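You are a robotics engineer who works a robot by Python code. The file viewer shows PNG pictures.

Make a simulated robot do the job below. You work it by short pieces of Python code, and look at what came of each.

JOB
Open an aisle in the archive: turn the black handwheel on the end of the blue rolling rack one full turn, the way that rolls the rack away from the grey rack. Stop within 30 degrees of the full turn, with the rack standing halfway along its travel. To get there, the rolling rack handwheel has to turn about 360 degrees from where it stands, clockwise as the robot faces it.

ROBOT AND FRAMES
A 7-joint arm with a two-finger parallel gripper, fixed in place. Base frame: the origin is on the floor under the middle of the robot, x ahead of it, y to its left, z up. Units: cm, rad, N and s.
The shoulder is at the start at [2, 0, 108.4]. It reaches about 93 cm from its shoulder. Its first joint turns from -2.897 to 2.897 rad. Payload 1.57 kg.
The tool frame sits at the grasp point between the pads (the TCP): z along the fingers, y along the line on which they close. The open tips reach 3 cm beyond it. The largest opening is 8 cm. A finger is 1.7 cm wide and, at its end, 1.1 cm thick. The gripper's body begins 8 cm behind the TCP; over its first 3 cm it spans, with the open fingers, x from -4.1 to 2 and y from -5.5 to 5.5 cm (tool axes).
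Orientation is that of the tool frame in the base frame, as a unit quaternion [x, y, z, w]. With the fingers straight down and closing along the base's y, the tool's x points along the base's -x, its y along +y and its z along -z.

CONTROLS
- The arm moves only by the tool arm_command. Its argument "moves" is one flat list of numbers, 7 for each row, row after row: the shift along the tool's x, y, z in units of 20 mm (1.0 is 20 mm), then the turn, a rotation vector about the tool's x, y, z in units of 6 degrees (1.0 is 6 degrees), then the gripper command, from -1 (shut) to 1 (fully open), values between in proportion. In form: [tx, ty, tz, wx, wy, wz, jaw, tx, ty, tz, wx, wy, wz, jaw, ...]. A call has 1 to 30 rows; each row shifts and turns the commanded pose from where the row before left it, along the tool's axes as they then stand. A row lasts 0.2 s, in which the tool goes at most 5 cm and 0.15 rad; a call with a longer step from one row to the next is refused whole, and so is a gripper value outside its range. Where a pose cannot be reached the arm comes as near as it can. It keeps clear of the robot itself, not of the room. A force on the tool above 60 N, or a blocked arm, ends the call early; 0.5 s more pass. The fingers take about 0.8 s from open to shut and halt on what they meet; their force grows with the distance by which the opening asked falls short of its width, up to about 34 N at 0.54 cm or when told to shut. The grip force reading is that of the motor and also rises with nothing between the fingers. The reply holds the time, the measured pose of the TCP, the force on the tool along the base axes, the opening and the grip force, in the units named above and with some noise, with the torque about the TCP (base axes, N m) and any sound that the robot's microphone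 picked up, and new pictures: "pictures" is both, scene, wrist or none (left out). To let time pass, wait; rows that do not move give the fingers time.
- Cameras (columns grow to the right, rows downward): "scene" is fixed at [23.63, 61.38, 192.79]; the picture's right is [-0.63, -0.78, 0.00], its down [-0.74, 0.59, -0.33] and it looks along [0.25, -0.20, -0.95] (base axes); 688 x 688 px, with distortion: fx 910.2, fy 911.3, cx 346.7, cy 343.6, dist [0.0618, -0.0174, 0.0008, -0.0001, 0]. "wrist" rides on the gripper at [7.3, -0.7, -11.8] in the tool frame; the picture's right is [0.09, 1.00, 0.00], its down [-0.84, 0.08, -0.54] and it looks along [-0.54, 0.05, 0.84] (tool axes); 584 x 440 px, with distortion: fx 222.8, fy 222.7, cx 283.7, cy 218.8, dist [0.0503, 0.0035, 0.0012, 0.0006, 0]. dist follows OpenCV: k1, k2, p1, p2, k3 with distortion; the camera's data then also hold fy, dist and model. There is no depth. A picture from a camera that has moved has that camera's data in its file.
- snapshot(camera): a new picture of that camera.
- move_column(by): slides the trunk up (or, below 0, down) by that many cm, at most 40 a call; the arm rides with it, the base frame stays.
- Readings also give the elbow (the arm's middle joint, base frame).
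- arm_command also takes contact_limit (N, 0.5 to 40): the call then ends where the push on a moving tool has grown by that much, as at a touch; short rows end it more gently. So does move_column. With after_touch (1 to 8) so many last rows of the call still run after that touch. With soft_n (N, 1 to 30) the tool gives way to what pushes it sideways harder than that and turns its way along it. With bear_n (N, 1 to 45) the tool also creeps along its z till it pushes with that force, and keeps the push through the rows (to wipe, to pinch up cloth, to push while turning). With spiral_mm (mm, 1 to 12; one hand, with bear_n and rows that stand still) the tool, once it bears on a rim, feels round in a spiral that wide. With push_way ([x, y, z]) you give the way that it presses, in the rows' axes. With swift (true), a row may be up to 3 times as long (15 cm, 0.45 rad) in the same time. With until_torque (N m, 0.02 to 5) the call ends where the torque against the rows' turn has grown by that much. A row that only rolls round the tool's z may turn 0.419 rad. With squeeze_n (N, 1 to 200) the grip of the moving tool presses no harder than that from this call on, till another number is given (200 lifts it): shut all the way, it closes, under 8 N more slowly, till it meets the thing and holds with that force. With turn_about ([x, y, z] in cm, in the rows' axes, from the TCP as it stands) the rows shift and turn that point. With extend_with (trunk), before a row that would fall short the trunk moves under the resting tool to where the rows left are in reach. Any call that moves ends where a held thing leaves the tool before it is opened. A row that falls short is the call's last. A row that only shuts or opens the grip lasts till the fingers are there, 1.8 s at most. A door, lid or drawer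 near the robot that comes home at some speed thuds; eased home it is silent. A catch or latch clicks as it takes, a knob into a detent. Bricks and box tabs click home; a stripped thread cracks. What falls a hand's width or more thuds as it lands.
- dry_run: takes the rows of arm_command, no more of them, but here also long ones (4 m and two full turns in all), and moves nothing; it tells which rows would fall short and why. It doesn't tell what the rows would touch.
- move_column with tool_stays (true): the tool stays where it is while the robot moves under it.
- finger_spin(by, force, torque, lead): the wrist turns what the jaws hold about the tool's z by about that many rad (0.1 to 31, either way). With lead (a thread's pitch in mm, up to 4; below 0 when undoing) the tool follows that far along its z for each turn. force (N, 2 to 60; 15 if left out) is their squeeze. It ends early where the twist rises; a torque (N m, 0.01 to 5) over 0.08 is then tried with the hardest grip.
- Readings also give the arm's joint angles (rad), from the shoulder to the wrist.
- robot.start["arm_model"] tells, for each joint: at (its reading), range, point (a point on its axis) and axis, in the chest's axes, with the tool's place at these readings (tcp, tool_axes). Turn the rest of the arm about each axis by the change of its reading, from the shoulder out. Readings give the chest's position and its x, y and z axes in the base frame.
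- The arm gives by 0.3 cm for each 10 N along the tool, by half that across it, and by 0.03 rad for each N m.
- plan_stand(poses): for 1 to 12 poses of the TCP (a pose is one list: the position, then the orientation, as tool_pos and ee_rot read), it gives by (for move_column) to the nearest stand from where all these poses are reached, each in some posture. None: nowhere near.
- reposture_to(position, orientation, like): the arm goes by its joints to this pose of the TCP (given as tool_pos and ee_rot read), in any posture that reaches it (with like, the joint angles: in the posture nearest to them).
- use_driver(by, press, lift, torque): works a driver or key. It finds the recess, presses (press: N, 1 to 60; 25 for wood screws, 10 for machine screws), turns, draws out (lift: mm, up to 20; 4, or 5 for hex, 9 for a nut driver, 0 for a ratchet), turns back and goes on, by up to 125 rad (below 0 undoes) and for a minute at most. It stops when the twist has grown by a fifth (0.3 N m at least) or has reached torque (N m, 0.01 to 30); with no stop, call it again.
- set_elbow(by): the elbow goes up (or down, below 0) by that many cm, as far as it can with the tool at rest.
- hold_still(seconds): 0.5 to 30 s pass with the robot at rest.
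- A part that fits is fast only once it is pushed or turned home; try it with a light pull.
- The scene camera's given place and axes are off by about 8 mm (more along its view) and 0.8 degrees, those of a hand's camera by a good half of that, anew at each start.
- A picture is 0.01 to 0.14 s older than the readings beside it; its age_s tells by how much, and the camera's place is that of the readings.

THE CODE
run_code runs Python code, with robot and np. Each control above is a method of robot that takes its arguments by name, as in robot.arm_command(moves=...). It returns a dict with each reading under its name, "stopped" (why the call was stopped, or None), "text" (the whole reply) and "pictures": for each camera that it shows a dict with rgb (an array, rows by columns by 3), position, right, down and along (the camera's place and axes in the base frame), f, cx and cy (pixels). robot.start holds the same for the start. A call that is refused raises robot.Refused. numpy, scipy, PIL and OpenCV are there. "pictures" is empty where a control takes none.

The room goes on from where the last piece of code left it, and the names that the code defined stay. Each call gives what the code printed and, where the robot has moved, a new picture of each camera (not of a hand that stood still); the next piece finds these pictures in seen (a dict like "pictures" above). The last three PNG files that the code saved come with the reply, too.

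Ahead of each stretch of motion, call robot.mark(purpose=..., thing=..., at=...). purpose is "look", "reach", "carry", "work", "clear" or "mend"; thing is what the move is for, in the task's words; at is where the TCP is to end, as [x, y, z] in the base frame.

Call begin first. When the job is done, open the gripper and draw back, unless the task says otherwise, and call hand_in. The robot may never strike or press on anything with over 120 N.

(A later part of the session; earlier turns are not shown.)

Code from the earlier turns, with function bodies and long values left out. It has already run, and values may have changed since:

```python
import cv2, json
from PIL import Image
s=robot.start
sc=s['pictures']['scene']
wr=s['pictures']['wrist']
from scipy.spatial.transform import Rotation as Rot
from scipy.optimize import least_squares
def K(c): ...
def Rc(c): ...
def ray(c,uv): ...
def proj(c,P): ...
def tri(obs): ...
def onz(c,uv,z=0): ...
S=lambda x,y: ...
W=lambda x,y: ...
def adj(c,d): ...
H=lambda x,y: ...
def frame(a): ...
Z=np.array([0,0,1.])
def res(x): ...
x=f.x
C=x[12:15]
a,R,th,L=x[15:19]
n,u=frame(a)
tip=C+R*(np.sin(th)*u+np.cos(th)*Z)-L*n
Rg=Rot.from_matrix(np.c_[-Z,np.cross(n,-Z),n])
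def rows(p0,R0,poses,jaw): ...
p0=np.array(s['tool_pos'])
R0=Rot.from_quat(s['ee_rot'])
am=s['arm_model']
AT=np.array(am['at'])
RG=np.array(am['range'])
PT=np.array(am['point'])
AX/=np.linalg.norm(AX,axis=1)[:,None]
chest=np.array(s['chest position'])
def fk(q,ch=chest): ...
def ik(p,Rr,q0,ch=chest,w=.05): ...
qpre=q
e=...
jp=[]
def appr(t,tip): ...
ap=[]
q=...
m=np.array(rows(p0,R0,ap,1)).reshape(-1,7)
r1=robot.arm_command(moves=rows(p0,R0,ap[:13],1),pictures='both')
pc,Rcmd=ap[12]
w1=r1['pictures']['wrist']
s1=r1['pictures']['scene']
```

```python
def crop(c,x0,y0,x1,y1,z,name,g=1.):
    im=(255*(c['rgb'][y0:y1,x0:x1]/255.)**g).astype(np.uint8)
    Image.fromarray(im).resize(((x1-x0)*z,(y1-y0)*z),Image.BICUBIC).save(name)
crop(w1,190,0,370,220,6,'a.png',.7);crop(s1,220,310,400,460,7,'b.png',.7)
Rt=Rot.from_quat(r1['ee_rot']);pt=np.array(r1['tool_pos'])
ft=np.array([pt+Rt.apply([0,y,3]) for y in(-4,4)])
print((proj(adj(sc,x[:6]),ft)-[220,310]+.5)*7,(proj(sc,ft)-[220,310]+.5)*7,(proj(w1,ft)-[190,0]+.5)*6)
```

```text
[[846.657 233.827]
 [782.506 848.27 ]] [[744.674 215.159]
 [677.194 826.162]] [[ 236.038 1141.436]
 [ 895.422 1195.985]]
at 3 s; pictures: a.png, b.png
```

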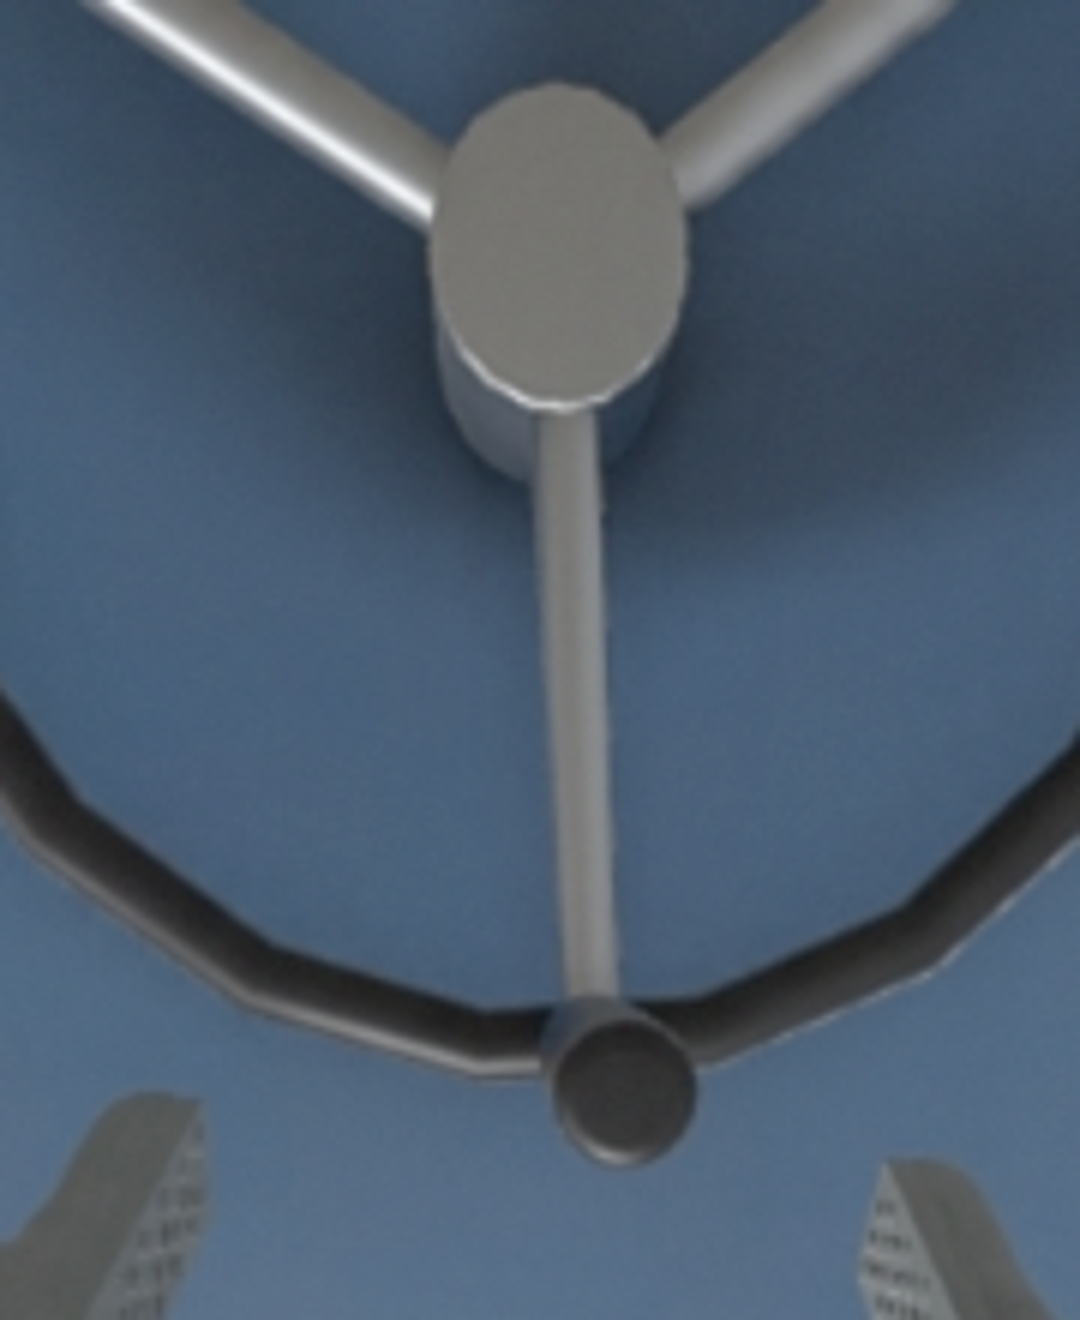

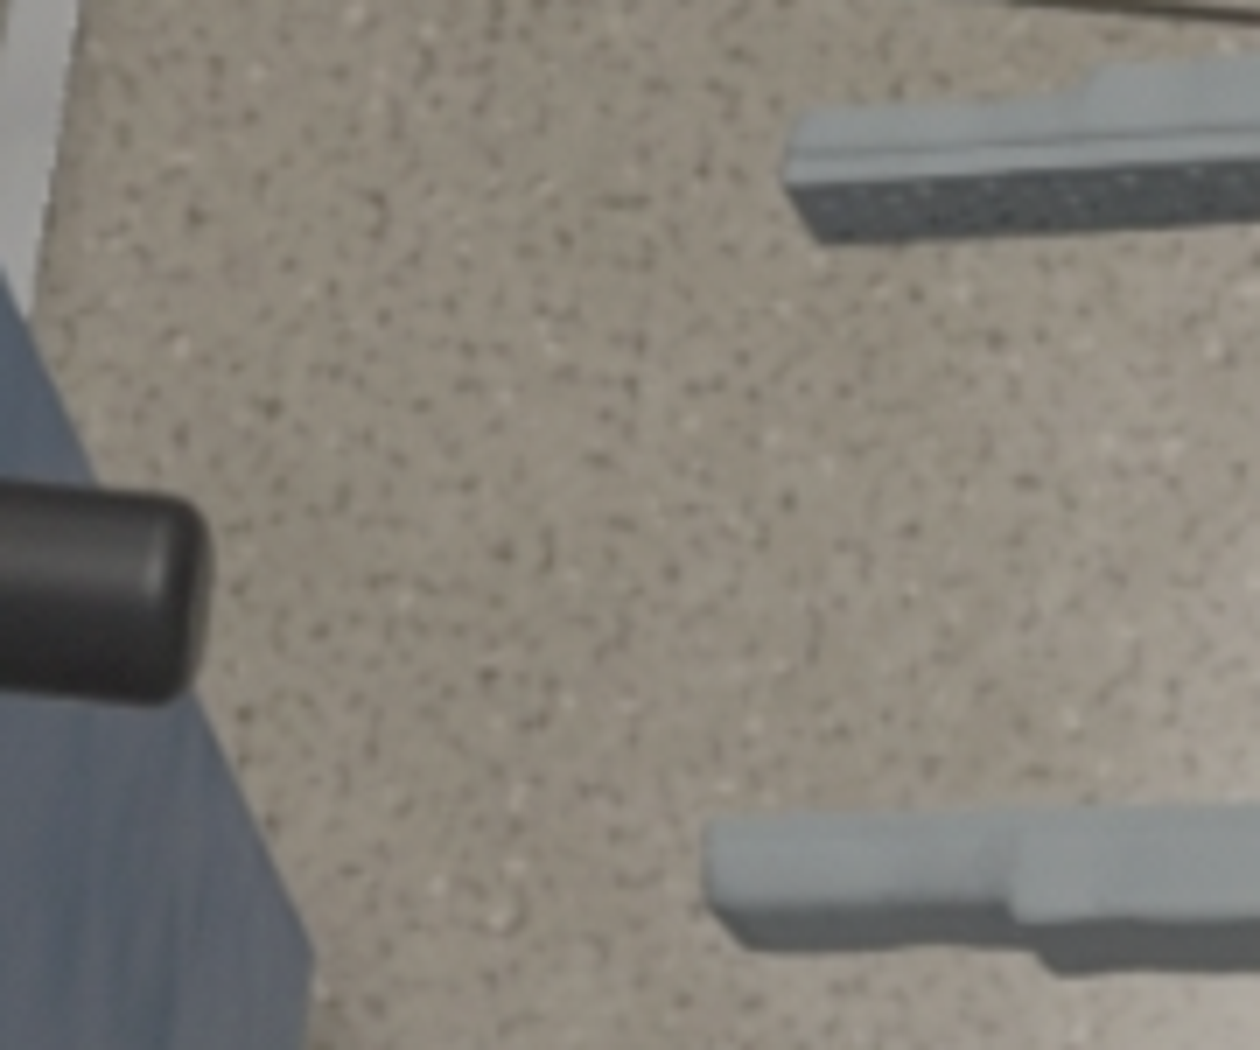

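```python
def adjw(c,d):
    M=Rc(c).T;return adj(c,np.r_[M@d[:3],M@d[3:6]])
A_=lambda x,y:(190+x/6-.5,y/6-.5);B_=lambda x,y:(220+x/7-.5,310+y/7-.5)
def onplane(c,uv,P0,n):
    o,d=ray(c,uv);return o+d*((P0-o)@n)/(d@n)
def res2(x):
    y=x[:30].copy();M=Rc(wr).T;y[6:9]=M@x[6:9];y[9:12]=M@x[9:12]
    r=[res(y)];c1=adj(sc,x[:6]);c3=adjw(w1,x[6:12]);C=x[12:15];a,R,th,L,Rs,ds,db=x[15:22];n,u=frame(a)
    rad=np.sin(th)*u+np.cos(th)*Z
    r.append((proj(c3,C+R*rad-L*n)[0]-A_(625,1092))/.6)
    r.append((proj(c3,C+R*rad+db*n)[0]-A_(594,1046))/1.)
    for e in[(558,82),(560,413),(431,255),(688,250),(470,128),(648,128),(470,367),(650,365)]:
        r.append([(np.linalg.norm(onplane(c3,A_(*e),C,n)-C)-x[30])/.1])
    ft=np.array([pt+Rt.apply([0,yy,x[31]]) for yy in(-4,4)]);r.append([(x[31]-3)/.15])
    r.append((proj(c1,ft)-[B_(802,215),B_(730,843)]).ravel()/1.5);r.append((proj(c3,ft)-[A_(206,1158),A_(874,1219)]).ravel()/1.5)
    return np.concatenate(r)
f=least_squares(res2,np.r_[x[:6],np.zeros(6),x[12:30],2.5,3]);X=f.x;sd=np.sqrt(np.diag(np.linalg.inv(f.jac.T@f.jac)))
print(f.cost,len(f.fun));print(X[:12]);print(X[12:22],sd[12:22]);print(X[22:]);print(f.fun[58:])
C=X[12:15];a,R,th,L=X[15:19];n,u=frame(a)
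tip=C+R*(np.sin(th)*u+np.cos(th)*Z)-L*n;print(tip,np.degrees(a));scA=adj(sc,X[:6])
print('panel behind hub face',(X[26:29]-C)@n)
```

```text
8.8952333805321 79
[ 0.066 -0.462 -0.736  0.012 -0.009  0.001  0.283 -0.27  -0.064 -0.002
  0.001 -0.002]
[ 51.118  61.116 105.034   0.784  14.898   0.001   8.024  14.211   0.532
   0.781] [0.125 0.153 0.134 0.003 0.131 0.003 0.137 0.108 0.111 0.279]
[ 65.41   -2.116 122.002  16.093  69.335  50.075   3.663  41.599   2.492
   3.047]
[ 0.247  0.509 -0.202  0.231  0.136  0.567 -0.45  -0.308 -0.334  0.092
  0.355 -0.057  0.313  0.213  0.511  0.65  -0.447  0.83   0.125 -0.532
 -0.554]
[ 45.446  55.439 119.932] 44.89721692099382
panel behind hub face 5.111977970082184
at 3 s; pictures: none, as the robot has not moved
```

```python
Rg=Rot.from_matrix(np.c_[-Z,np.cross(n,-Z),n]);G=tip+3.0*n
d0=pc-tip;dn=d0@n;lat=d0-dn*n;rv=(Rg.inv()*Rcmd).as_rotvec()
poses=[];N=9
for i in range(1,N+1):
    t=i/N;w=max(0,1-t/.6)**1.4
    poses.append((tip+(dn+(3-dn)*t)*n+lat*w,Rg*Rot.from_rotvec(rv*w)))
jaw=np.linspace(1,.2,N+1)[1:]
circ=[(G-R*Z+R*(np.sin(t)*u+np.cos(t)*Z)+u*20*t/2/np.pi,Rg) for t in np.linspace(0,2*np.pi,19)[1:]]
dr=robot.dry_run(moves=rows(pc,Rcmd,poses+circ,1))['text'];print(dr)
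if 'every row' in dr:
    robot.mark(purpose='reach',thing='handle of the black handwheel',at=[float(v) for v in G])
    r2=robot.arm_command(moves=rows(pc,Rcmd,poses+[poses[-1]],list(jaw)+[-1]));print(r2['text'],G,Rg.as_quat())
    pc,Rcmd=poses[-1]
```

```text
every row is in reach
time_s: 6.4
tool_pos: [47.62, 57.39, 119.8]
ee_rot: [-0.27, 0.653, 0.271, 0.653]
force: [-2.5, 0.2, 1.3]
ft_torque: [-0.25, 0.27, -2.04]
grip_width: 2.56
grasp_force: 31.1
joint angles: [-1.236, 0.581, -0.394, 1.656, 0.194, -0.616, 0.058]
elbow: [10.7, 20.57, 136.73]
joints allow a turn about the tool's z of: [5.585, -5.76]
trunk travel left (down, up): [-26.4, 21.6]
chest position: [0.02, 0.11, 108.36]
chest axes: [[1.0, 0.0, 0.0002], [0.0, 1.0, -0.0001], [-0.0002, 0.0001, 1.0]] [ 47.571  57.557 119.932] [-0.27   0.654  0.27   0.654]
at 6 s; pictures: scene, wrist
```

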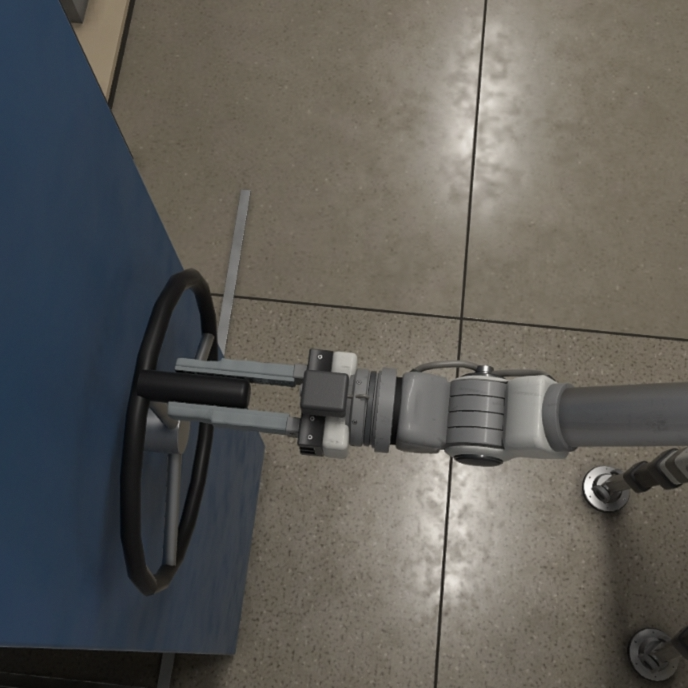

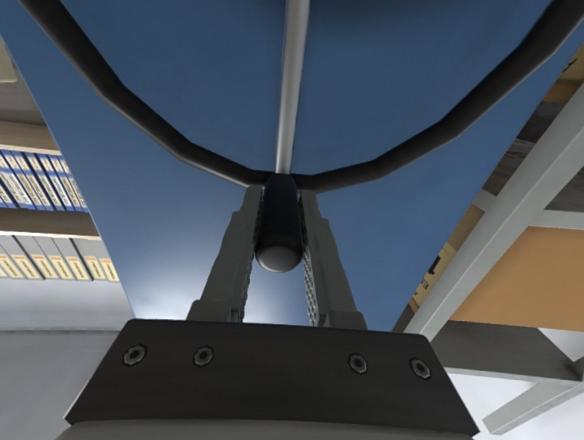

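```python
r=robot.hold_still(seconds=.5);print(r['text'])
s2=seen['scene'];w2=seen['wrist']
crop(s2,120,330,320,460,6,'b.png',.7);crop(w2,220,140,350,330,6,'a.png',.7)
print((proj(adjw(w2,X[6:12]),np.array([tip,np.array(r['tool_pos'])-3*n]))-[220,140]+.5)*6)
```

```text
time_s: 6.9
tool_pos: [47.8, 57.35, 119.95]
ee_rot: [-0.268, 0.653, 0.27, 0.654]
force: [1.3, -4.2, 0.2]
mean force: [-0.52, 0.72, -0.08]
ft_torque: [0.2, -0.08, 2.46]
grip_width: 2.57
grasp_force: 34.6
joint angles: [-1.236, 0.581, -0.396, 1.658, 0.201, -0.62, 0.052]
elbow: [10.7, 20.57, 136.73]
trunk travel left (down, up): [-26.4, 21.6]
chest position: [0.03, 0.1, 108.36]
chest axes: [[1.0, 0.0, 0.0], [0.0, 1.0, 0.0], [0.0, 0.0, 1.0]]
[[365.811 703.183]
 [329.076 700.991]]
at 7 s; pictures: scene, wrist, b.png, a.png
```

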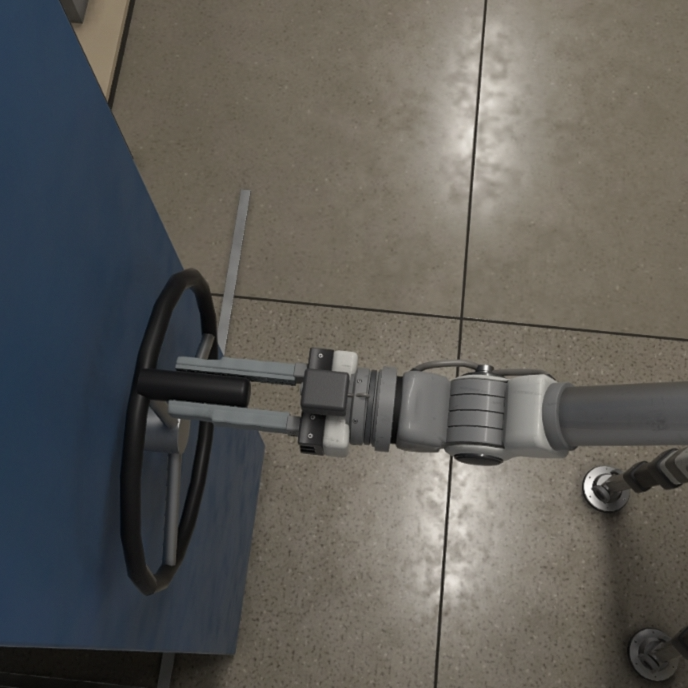

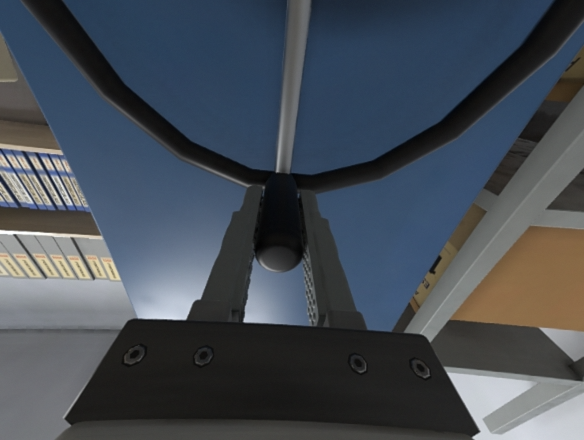

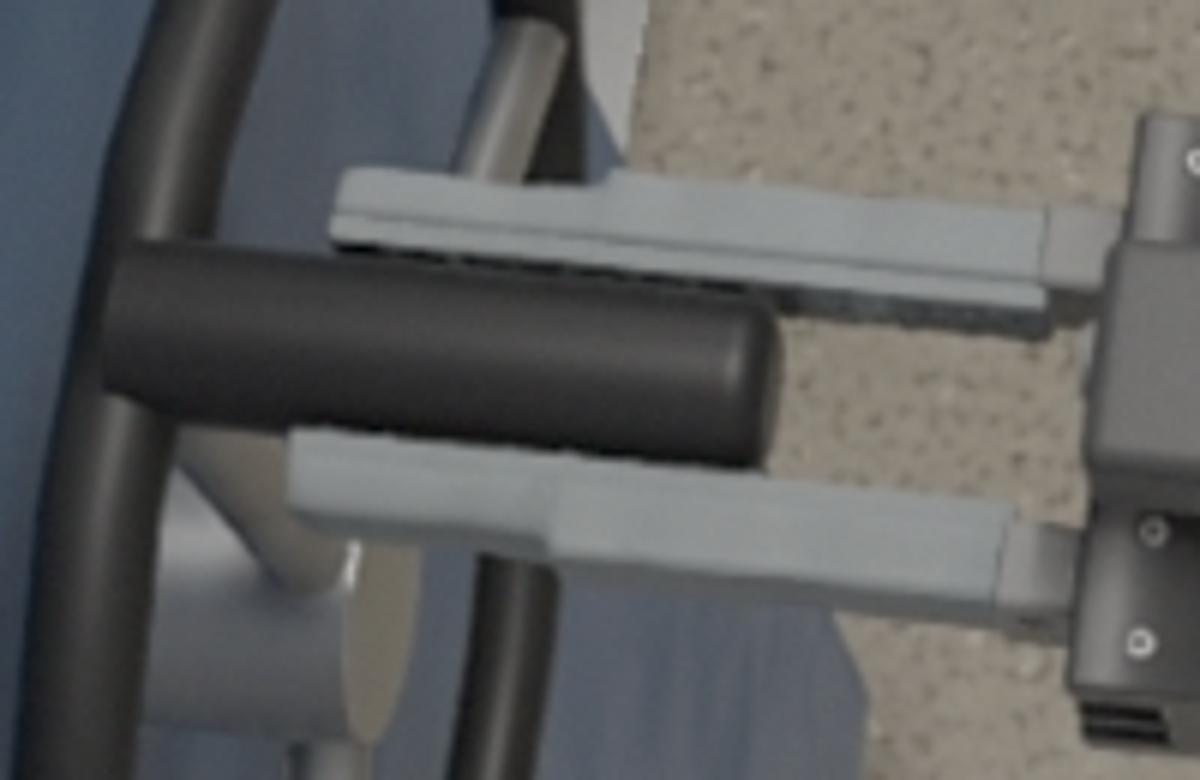

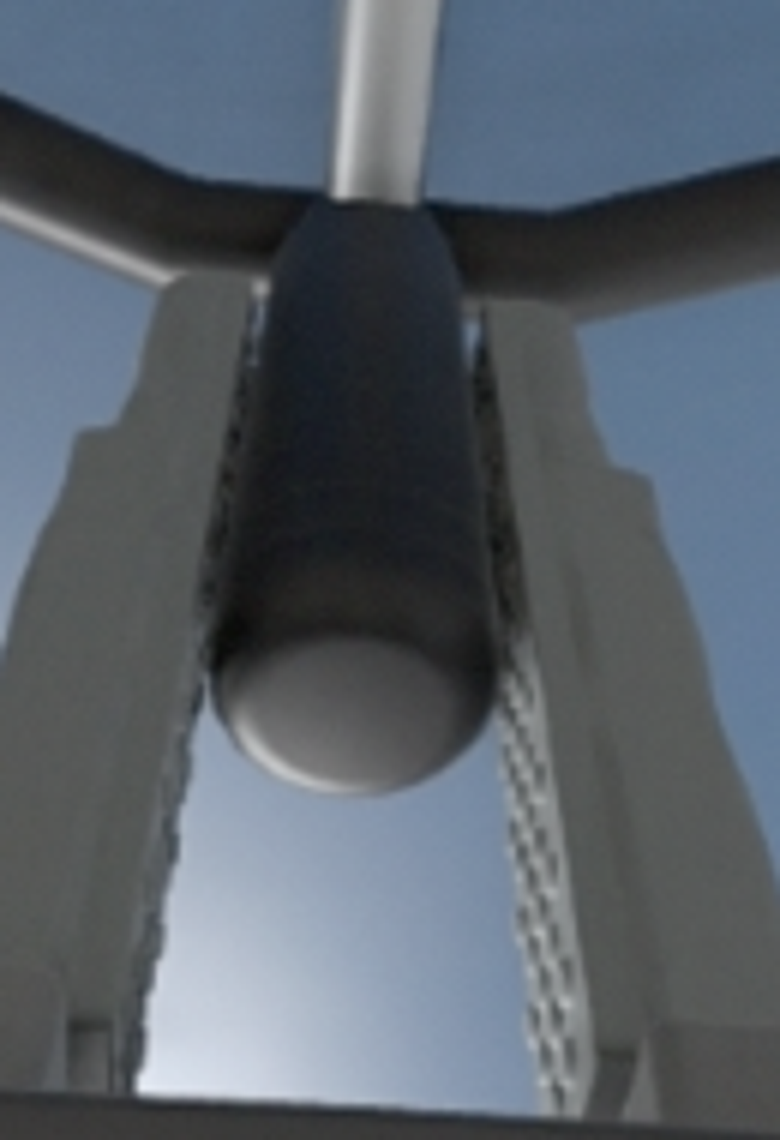

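```python
G0=G.copy()
def path(t,k,R_=None):
    R_=R if R_ is None else R_
    return G0-R_*Z+R_*(np.sin(t)*u+np.cos(t)*Z)+u*k*t/2/np.pi
from scipy.ndimage import map_coordinates
PR=X[26:29];PL=PR-u*X[29]
def edge(img,P0,zs,lo,hi,sign):
    out=[];ss=np.arange(lo,hi,.02);im=img.astype(float);b=(im[...,2]-im[...,0])
    for z in zs:
        prof=0
        for dz in(-1,-.5,0,.5,1):
            Q=np.r_[P0[:2],z+dz]+ss[:,None]*u;uv=proj(scA,Q);prof=prof+map_coordinates(b,[uv[:,1],uv[:,0]],order=1,mode='nearest')
        g=sign*np.gradient(cv2.GaussianBlur(prof[None],(0,0),8)[0]);out.append(ss[np.argmax(g)])
    return np.array(out)
zsL=[15,30,45,60,110,120];zsR=[90,100,110,120,130]
eL0=edge(sc['rgb'],PL,zsL,-2,2,1);eR0=edge(sc['rgb'],PR,zsR,-2,2,-1);print(eL0,eR0)
def report(r,guess):
    p=np.array(r['tool_pos'])-G0;B=np.array([u,Z,n])
    print('stopped',r['stopped'],'pos u,z,n',B@p,'cmd',B@(pc-G0),'F',B@np.array(r['force']),'Fm',B@np.array(r.get('mean force',[0,0,0])),'T',B@np.array(r['ft_torque']),r['grip_width'],r['joint angles'])
    im=r['pictures']['scene']['rgb']
    print('rack',edge(im,PL,zsL,guess-3,guess+3,1)-eL0,edge(im,PR,zsR,guess-3,guess+3,-1)-eR0)
k=22
poses=[(path(np.radians(d),k),Rg) for d in(2,5,9,13,16,18,18,18)]
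robot.mark(purpose='work',thing='black handwheel of the blue rolling rack',at=[float(v) for v in poses[-1][0]])
r3=robot.arm_command(moves=rows(pc,Rcmd,poses,-1),pictures='both');pc=poses[-1][0];print(r3['text']);report(r3,1)
```

```text
[0.02 0.14 0.02 0.06 0.06 0.08] [-0.34 -0.14 -0.16 -0.14 -0.1 ]
time_s: 8.5
tool_pos: [51.59, 53.54, 119.3]
ee_rot: [-0.264, 0.655, 0.277, 0.651]
force: [-4.2, 3.2, 3.8]
mean force: [-3.9, 3.66, 2.75]
ft_torque: [0.29, 0.42, 0.06]
grip_width: 2.52
grasp_force: 34.1
joint angles: [-1.098, 0.567, -0.347, 1.686, 0.024, -0.654, 0.185]
elbow: [12.96, 19.0, 137.13]
joints allow a turn about the tool's z of: [5.585, -5.585]
trunk travel left (down, up): [-26.4, 21.6]
chest position: [-0.02, 0.11, 108.36]
chest axes: [[1.0, 0.0, 0.0006], [0.0, 1.0, -0.0001], [-0.0006, 0.0001, 1.0]]
stopped None pos u,z,n [ 5.682 -0.632  0.011] cmd [ 5.704 -0.729  0.   ] F [-5.231  3.8   -0.716] Fm [-5.345  2.75  -0.179] T [-0.093  0.06   0.502] 2.52 [-1.098, 0.567, -0.347, 1.686, 0.024, -0.654, 0.185]
rack [1.32 1.24 1.34 1.34 1.32 1.32] [1.72 1.34 1.34 1.32 1.24]
at 9 s; pictures: scene, wrist
```

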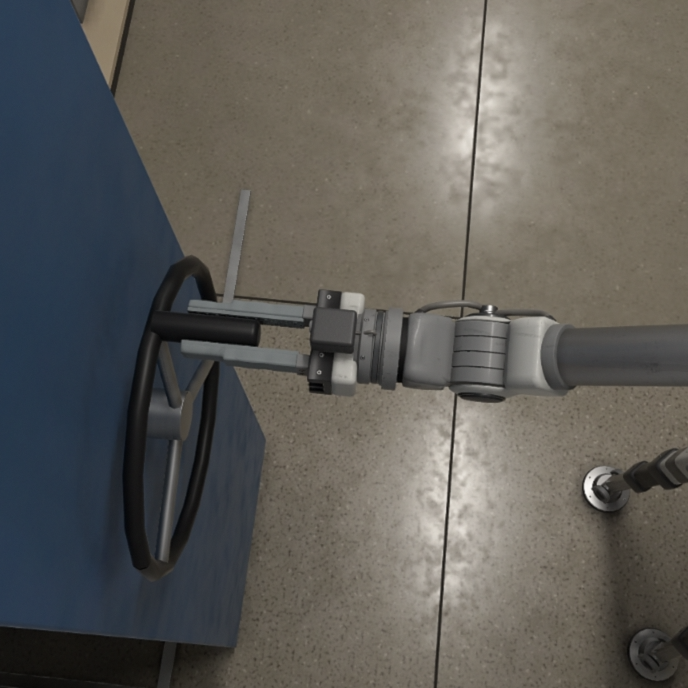

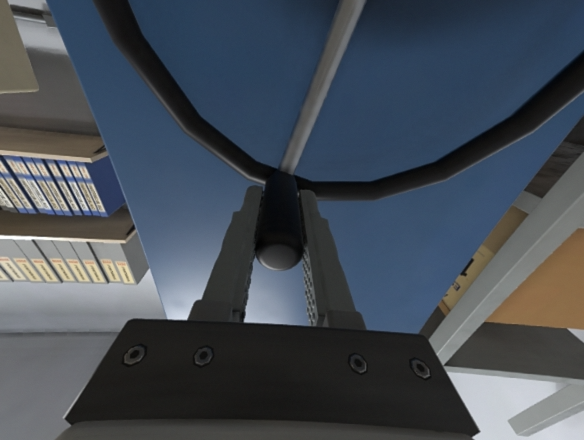

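```python
def spoke(c):
    cA=adjw(c,X[6:12]);im=c['rgb'].astype(float);b=im[...,0]-im[...,2]
    return cA,b
def ang(c,u1,u2):
    cA=adjw(c,X[6:12]);d=onplane(cA,u2,C+.9*n,n)-onplane(cA,u1,C+.9*n,n);return np.degrees(np.arctan2(d@u,d@Z))
def mid(c,row,x0,x1):
    im=c['rgb'][row-1:row+2,x0:x1].astype(float).mean(0);b=im[:,0]/im[:,2];t=(b.max()+np.median(b))/2;i=np.where(b>t)[0];return (x0+(i[0]+i[-1])/2,row)
w3=r3['pictures']['wrist']
print(ang(w2,mid(w2,10,250,350),mid(w2,160,255,315)),ang(w3,mid(w3,10,300,400),mid(w3,160,265,325)))
k=28.2;q=np.array(r3['joint angles'])
for d in range(30,361,30):
    q,e=ik(path(np.radians(d),k),Rg,q);print(d,q,round(e,3))
def pose(d,psi,k): return (path(np.radians(d),k),Rg*Rot.from_rotvec([0,0,np.radians(psi)]))
ds=np.linspace(17,360,29)[1:];print(ds.round())
print(robot.dry_run(moves=rows(pc,Rcmd,[pose(d,d-17,k) for d in ds],-1))['text'])
```

```text
0.30435003498102003 16.280883116932454
30 [-1.011  0.583 -0.34   1.706 -0.091 -0.705  0.255] 0.0
60 [-0.849  0.695 -0.334  1.703 -0.254 -0.857  0.383] 0.0
90 [-0.759  0.86  -0.33   1.666 -0.281 -1.007  0.408] 0.0
120 [-0.738  1.022 -0.31   1.619 -0.227 -1.114  0.37 ] 0.0
150 [-0.774  1.134 -0.275  1.589 -0.135 -1.172  0.303] 0.0
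180 [-0.848  1.165 -0.236  1.595 -0.032 -1.186  0.228] 0.0
210 [-0.928  1.107 -0.206  1.636  0.055 -1.155  0.162] 0.0
240 [-0.985  0.977 -0.2    1.693  0.099 -1.077  0.119] 0.0
270 [-0.989  0.812 -0.215  1.736  0.068 -0.958  0.116] 0.0
300 [-0.915  0.665 -0.232  1.735 -0.07  -0.824  0.19 ] 0.0
330 [-0.757  0.592 -0.228  1.667 -0.326 -0.731  0.376] 0.0
360 [-0.569  0.63  -0.229  1.531 -0.616 -0.734  0.629] 0.0
[ 29.  42.  54.  66.  78.  90. 103. 115. 127. 140. 152. 164. 176. 188.
 201. 213. 225. 238. 250. 262. 274. 286. 299. 311. 323. 336. 348. 360.]
every row is in reach
at 9 s; pictures: scene, wrist
```

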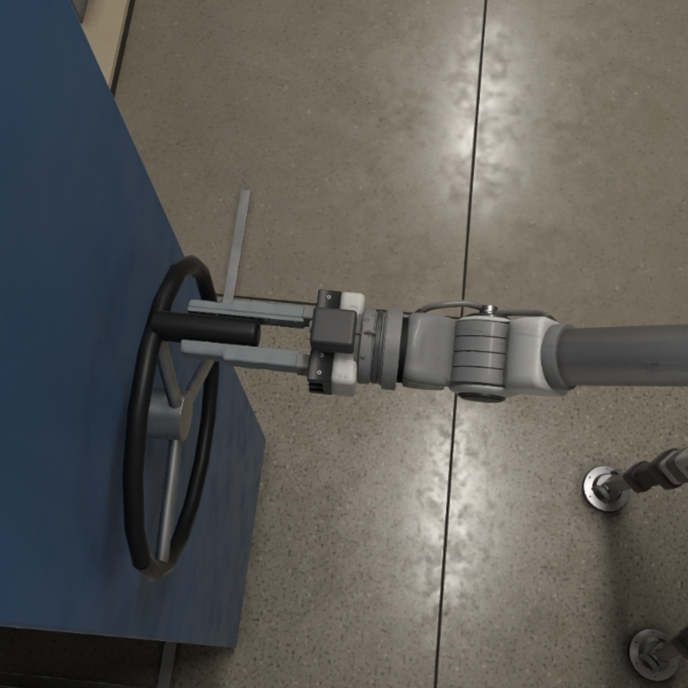

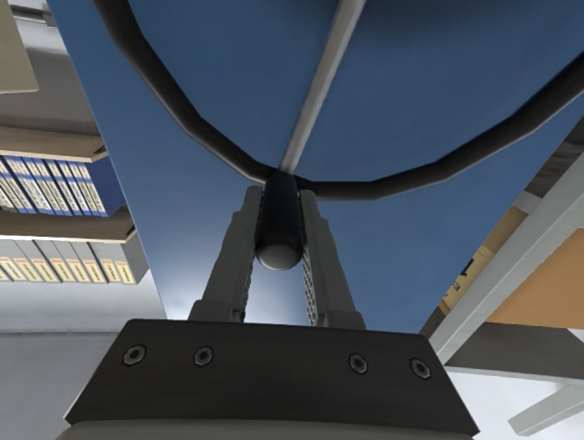

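```python
k=28.7
q=np.array(r3['joint angles'])
for d in np.arange(20,361,5):
    p_,R_=pose(d,d-16,k);q,e=ik(p_,R_,q)
    if d%20==0: print(d,q,round(e,3),fk(q)[2][3])
for kk in(27,30):
    ds=np.linspace(17,372,31)[1:]
    print(robot.dry_run(moves=rows(pc,Rcmd,[pose(d,d-16,kk) for d in ds],-1)))
```

```text
20 [-1.063  0.565 -0.328  1.696  0.    -0.666  0.243] 0.0 [ 13.691  18.794 137.072]
40 [-0.845  0.595 -0.196  1.71  -0.149 -0.742  0.639] 0.0 [ 17.763  16.837 136.326]
60 [-0.665  0.671 -0.084  1.703 -0.251 -0.826  0.993] 0.0 [ 21.906  15.334 134.485]
80 [-0.525  0.775  0.021  1.68  -0.312 -0.904  1.299] 0.0 [ 25.901  14.002 131.733]
100 [-0.42   0.892  0.126  1.648 -0.346 -0.966  1.566] 0.0 [ 29.391  12.787 128.349]
120 [-0.346  1.01   0.235  1.617 -0.363 -1.011  1.806] 0.0 [ 32.111  11.779 124.717]
140 [-0.296  1.118  0.349  1.594 -0.365 -1.041  2.026] 0.0 [ 34.001  11.057 121.259]
160 [-0.262  1.208  0.472  1.585 -0.356 -1.06   2.231] 0.0 [ 35.177  10.585 118.345]
180 [-0.235  1.275  0.603  1.594 -0.335 -1.068  2.426] 0.0 [ 35.862  10.205 116.2  ]
200 [-0.208  1.321  0.746  1.618 -0.301 -1.067  2.611] 0.0 [ 36.29    9.686 114.875]
220 [-0.171  1.349  0.899  1.654 -0.253 -1.055  2.789] 0.0 [ 36.641   8.787 114.243]
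240 [-0.12   1.367  1.061  1.694 -0.189 -1.028  2.96 ] 0.0 [ 37.007   7.328 114.049]
260 [-0.026  1.477  1.323  1.726 -0.124 -0.973  3.002] 0.0 [ 37.851   4.337 110.938]
280 [ 0.039  1.617  1.591  1.743 -0.021 -0.919  3.002] 0.0 [ 38.1     2.105 106.815]
300 [ 0.066  1.744  1.842  1.734  0.119 -0.879  3.002] 0.0 [ 37.788   1.048 103.105]
320 [ 0.06   1.853  2.087  1.695  0.279 -0.855  3.002] 0.0 [ 37.194   0.964 100.016]
340 [ 0.025  1.941  2.335  1.624  0.44  -0.85   3.002] 0.0 [36.501  1.701 97.592]
360 [-0.016  1.994  2.566  1.515  0.611 -0.846  3.002] 0.419 [36.003  2.487 96.245]
{'stopped': None, 'text': 'would fall short: row 29, 30 (row 29: joint 3, 7 at its end (1 is at the shoulder); short by 0.9 cm and 0.052 rad; another posture of the arm reaches the last pose; with extend_with the robot looks for a place from which the rows are in reach)', 'would fall short': 'row 29, 30 (row 29: joint 3, 7 at its end (1 is at the shoulder); short by 0.9 cm and 0.052 rad; another posture of the arm reaches the last pose; with extend_with the robot looks for a place from which the rows are in reach)', 'pictures': {}}
{'stopped': None, 'text': 'would fall short: row 30 (row 30: joint 3, 7 at its end (1 is at the shoulder); short by 2.8 cm and 0.157 rad; another posture of the arm reaches the last pose; with extend_with the robot looks for a place from which the rows are in reach)', 'would fall short': 'row 30 (row 30: joint 3, 7 at its end (1 is at the shoulder); short by 2.8 cm and 0.157 rad; another posture of the arm reaches the last pose; with extend_with the robot looks for a place from which the rows are in reach)', 'pictures': {}}
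at 9 s; pictures: scene, wrist
```

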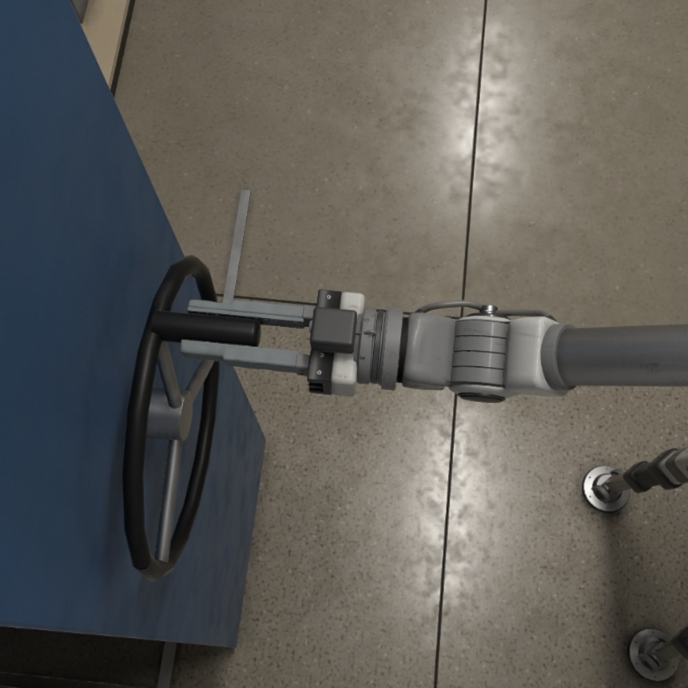

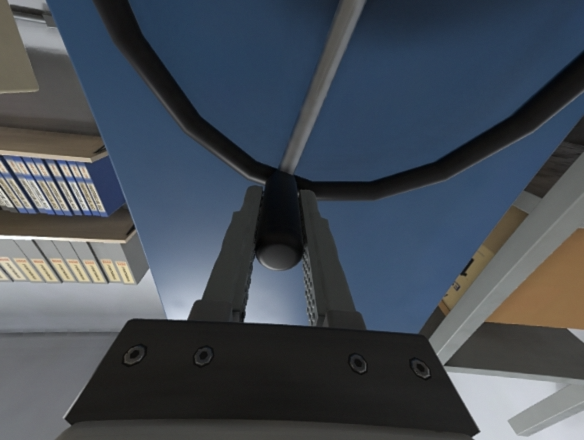

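```python
ds=[20,24,30,36,42,48,54,60,66,72,77,80]
poses=[pose(d,d-16,k) for d in ds]
robot.mark(purpose='work',thing='black handwheel of the blue rolling rack',at=[float(v) for v in poses[-1][0]])
r4=robot.arm_command(moves=rows(pc,Rcmd,poses,-1),pictures='both');pc,Rcmd=poses[-1];print(r4['text']);report(r4,k*80/360)
def grip(r):
    c=adjw(r['pictures']['wrist'],X[6:12]);crop(r['pictures']['wrist'],220,140,350,330,6,'a.png',.7)
    print('roll',np.degrees((Rg.inv()*Rot.from_quat(r['ee_rot'])).as_rotvec()))
grip(r4)
```

```text
time_s: 11.3
tool_pos: [62.69, 42.49, 107.69]
ee_rot: [0.118, 0.697, 0.578, 0.408]
force: [1.5, -1.9, 4.1]
ft_torque: [0.11, 0.34, 0.25]
grip_width: 2.52
grasp_force: 34.2
joint angles: [-0.513, 0.778, 0.03, 1.67, -0.325, -0.897, 1.309]
elbow: [26.26, 13.63, 131.9]
joints allow a turn about the tool's z of: [4.189, -6.283]
trunk travel left (down, up): [-26.4, 21.6]
chest position: [0.02, 0.08, 108.44]
chest axes: [[1.0, 0.0, 0.0001], [0.0, 1.0, 0.0003], [-0.0001, -0.0003, 1.0]]
stopped None pos u,z,n [ 21.344 -12.242   0.075] cmd [ 21.05  -12.311  -0.   ] F [ 2.405  4.1   -0.279] Fm [0. 0. 0.] T [-0.163  0.25   0.318] 2.52 [-0.513, 0.778, 0.03, 1.67, -0.325, -0.897, 1.309]
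rack [6.358 6.578 6.378 6.218 6.278 6.198] [7.938 6.598 6.538 6.518 6.438]
roll [-0.273  0.114 64.391]
at 11 s; pictures: scene, wrist, a.png
```

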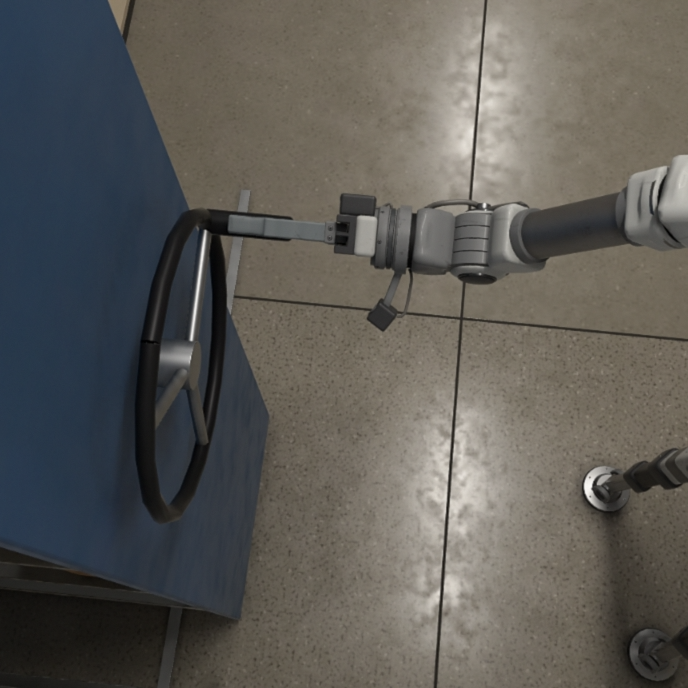

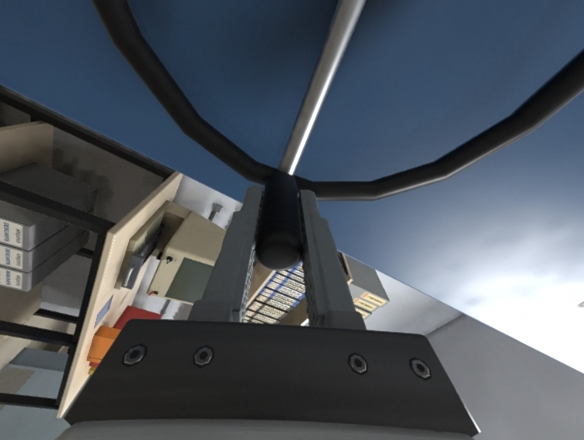

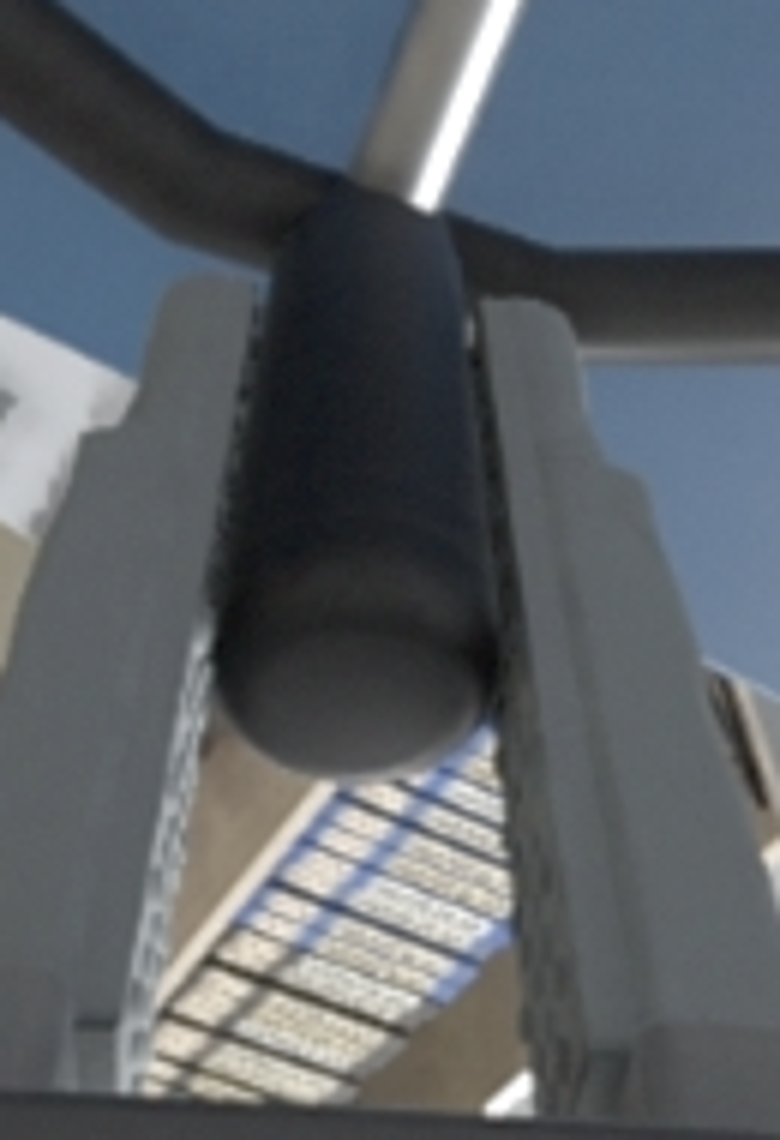

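```python
k=29.1
lag=lambda d:16+20*np.clip((d-80)/55,0,1)
ds=[83,88]+list(range(94,197,6))+[201,204]
poses=[pose(d,d-lag(d),k) for d in ds]
rest=[pose(d,d-lag(d),k) for d in np.linspace(204,362,8)[1:]]
dr=robot.dry_run(moves=rows(pc,Rcmd,poses+rest+[(rest[-1][0]-13*n,rest[-1][1])],-1))['text'];print(dr)
if 'every' in dr:
    robot.mark(purpose='work',thing='black handwheel of the blue rolling rack',at=[float(v) for v in poses[-1][0]])
    r5=robot.arm_command(moves=rows(pc,Rcmd,poses,-1),pictures='both');pc,Rcmd=poses[-1];print(r5['text']);report(r5,k*204/360);grip(r5)
```

```text
every row is in reach
time_s: 16.2
tool_pos: [55.33, 49.71, 91.25]
ee_rot: [0.622, 0.335, 0.679, -0.202]
force: [2.7, -8.4, -1.0]
ft_torque: [-0.17, 0.04, -0.02]
grip_width: 2.58
grasp_force: 34.3
joint angles: [-0.258, 1.272, 0.663, 1.616, -0.276, -1.082, 2.419]
elbow: [35.75, 11.26, 116.26]
joints allow a turn about the tool's z of: [1.571, -6.283]
trunk travel left (down, up): [-26.4, 21.6]
chest position: [0.05, 0.07, 108.37]
chest axes: [[1.0, 0.0, -0.0003], [0.0, 1.0, 0.0004], [0.0003, -0.0004, 1.0]]
stopped None pos u,z,n [ 11.035 -28.682  -0.043] cmd [ 10.43  -28.509   0.   ] F [ 7.856 -1.    -4.016] Fm [0. 0. 0.] T [-0.148 -0.02  -0.092] 2.58 [-0.258, 1.272, 0.663, 1.616, -0.276, -1.082, 2.419]
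rack [15.91 15.77 15.89 15.73 14.19 15.75] [17.35 17.23 16.79 16.71 14.79]
roll [ -0.226  -0.058 168.261]
at 16 s; pictures: scene, wrist, a.png
```

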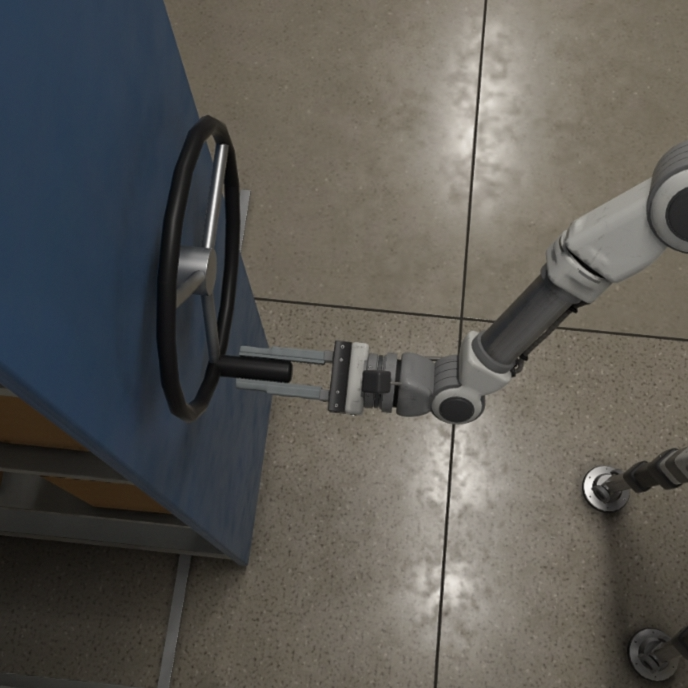

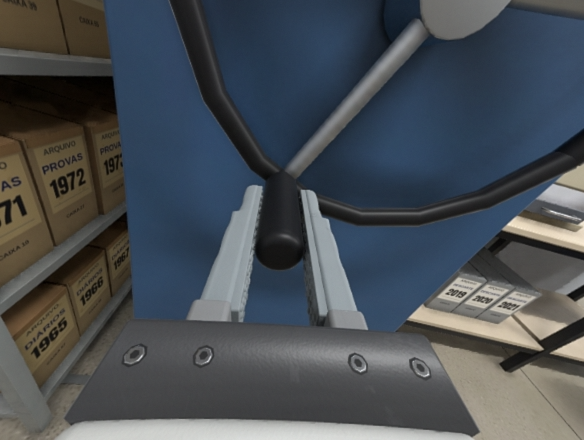

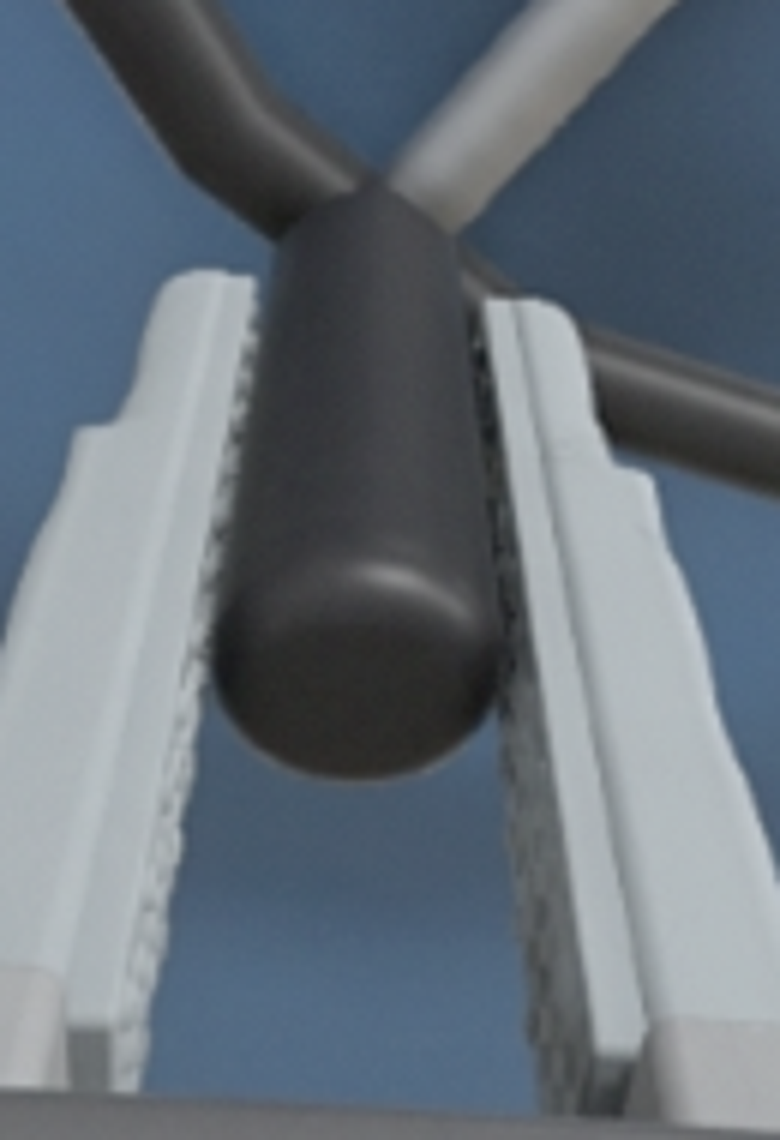

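```python
w5=seen['wrist'];s5=seen['scene']
print(ang(w5,(421,30),(293,171)))
cA=adjw(w5,X[6:12])
crop(w5,380,0,540,70,7,'a.png',.8);crop(s5,165,235,235,305,12,'b.png',.7);crop(sc,135,395,205,465,12,'c.png',.7)
for sft in(16,16.5,17): print(sft,(proj(scA,C+sft*u)[0]-[165,235]+.5)*12)
print((proj(scA,C)[0]-[135,395]+.5)*12)
print(edge(s5['rgb'],PR,[95,100,105,110,115,120],14,19,-1)-edge(sc['rgb'],PR,[95,100,105,110,115,120],-2,2,-1))
print(np.array([u,Z,n])@(w5['position']-r5['pictures']['wrist']['position']))
```

```text
-156.50519323340484
16 [527.16  527.184]
16.5 [536.207 474.12 ]
17 [545.22  421.231]
[577.232 406.739]
[16.42 17.24 16.8  16.78 16.78 16.72]
[0. 0. 0.]
at 16 s; pictures: a.png, b.png, c.png
```

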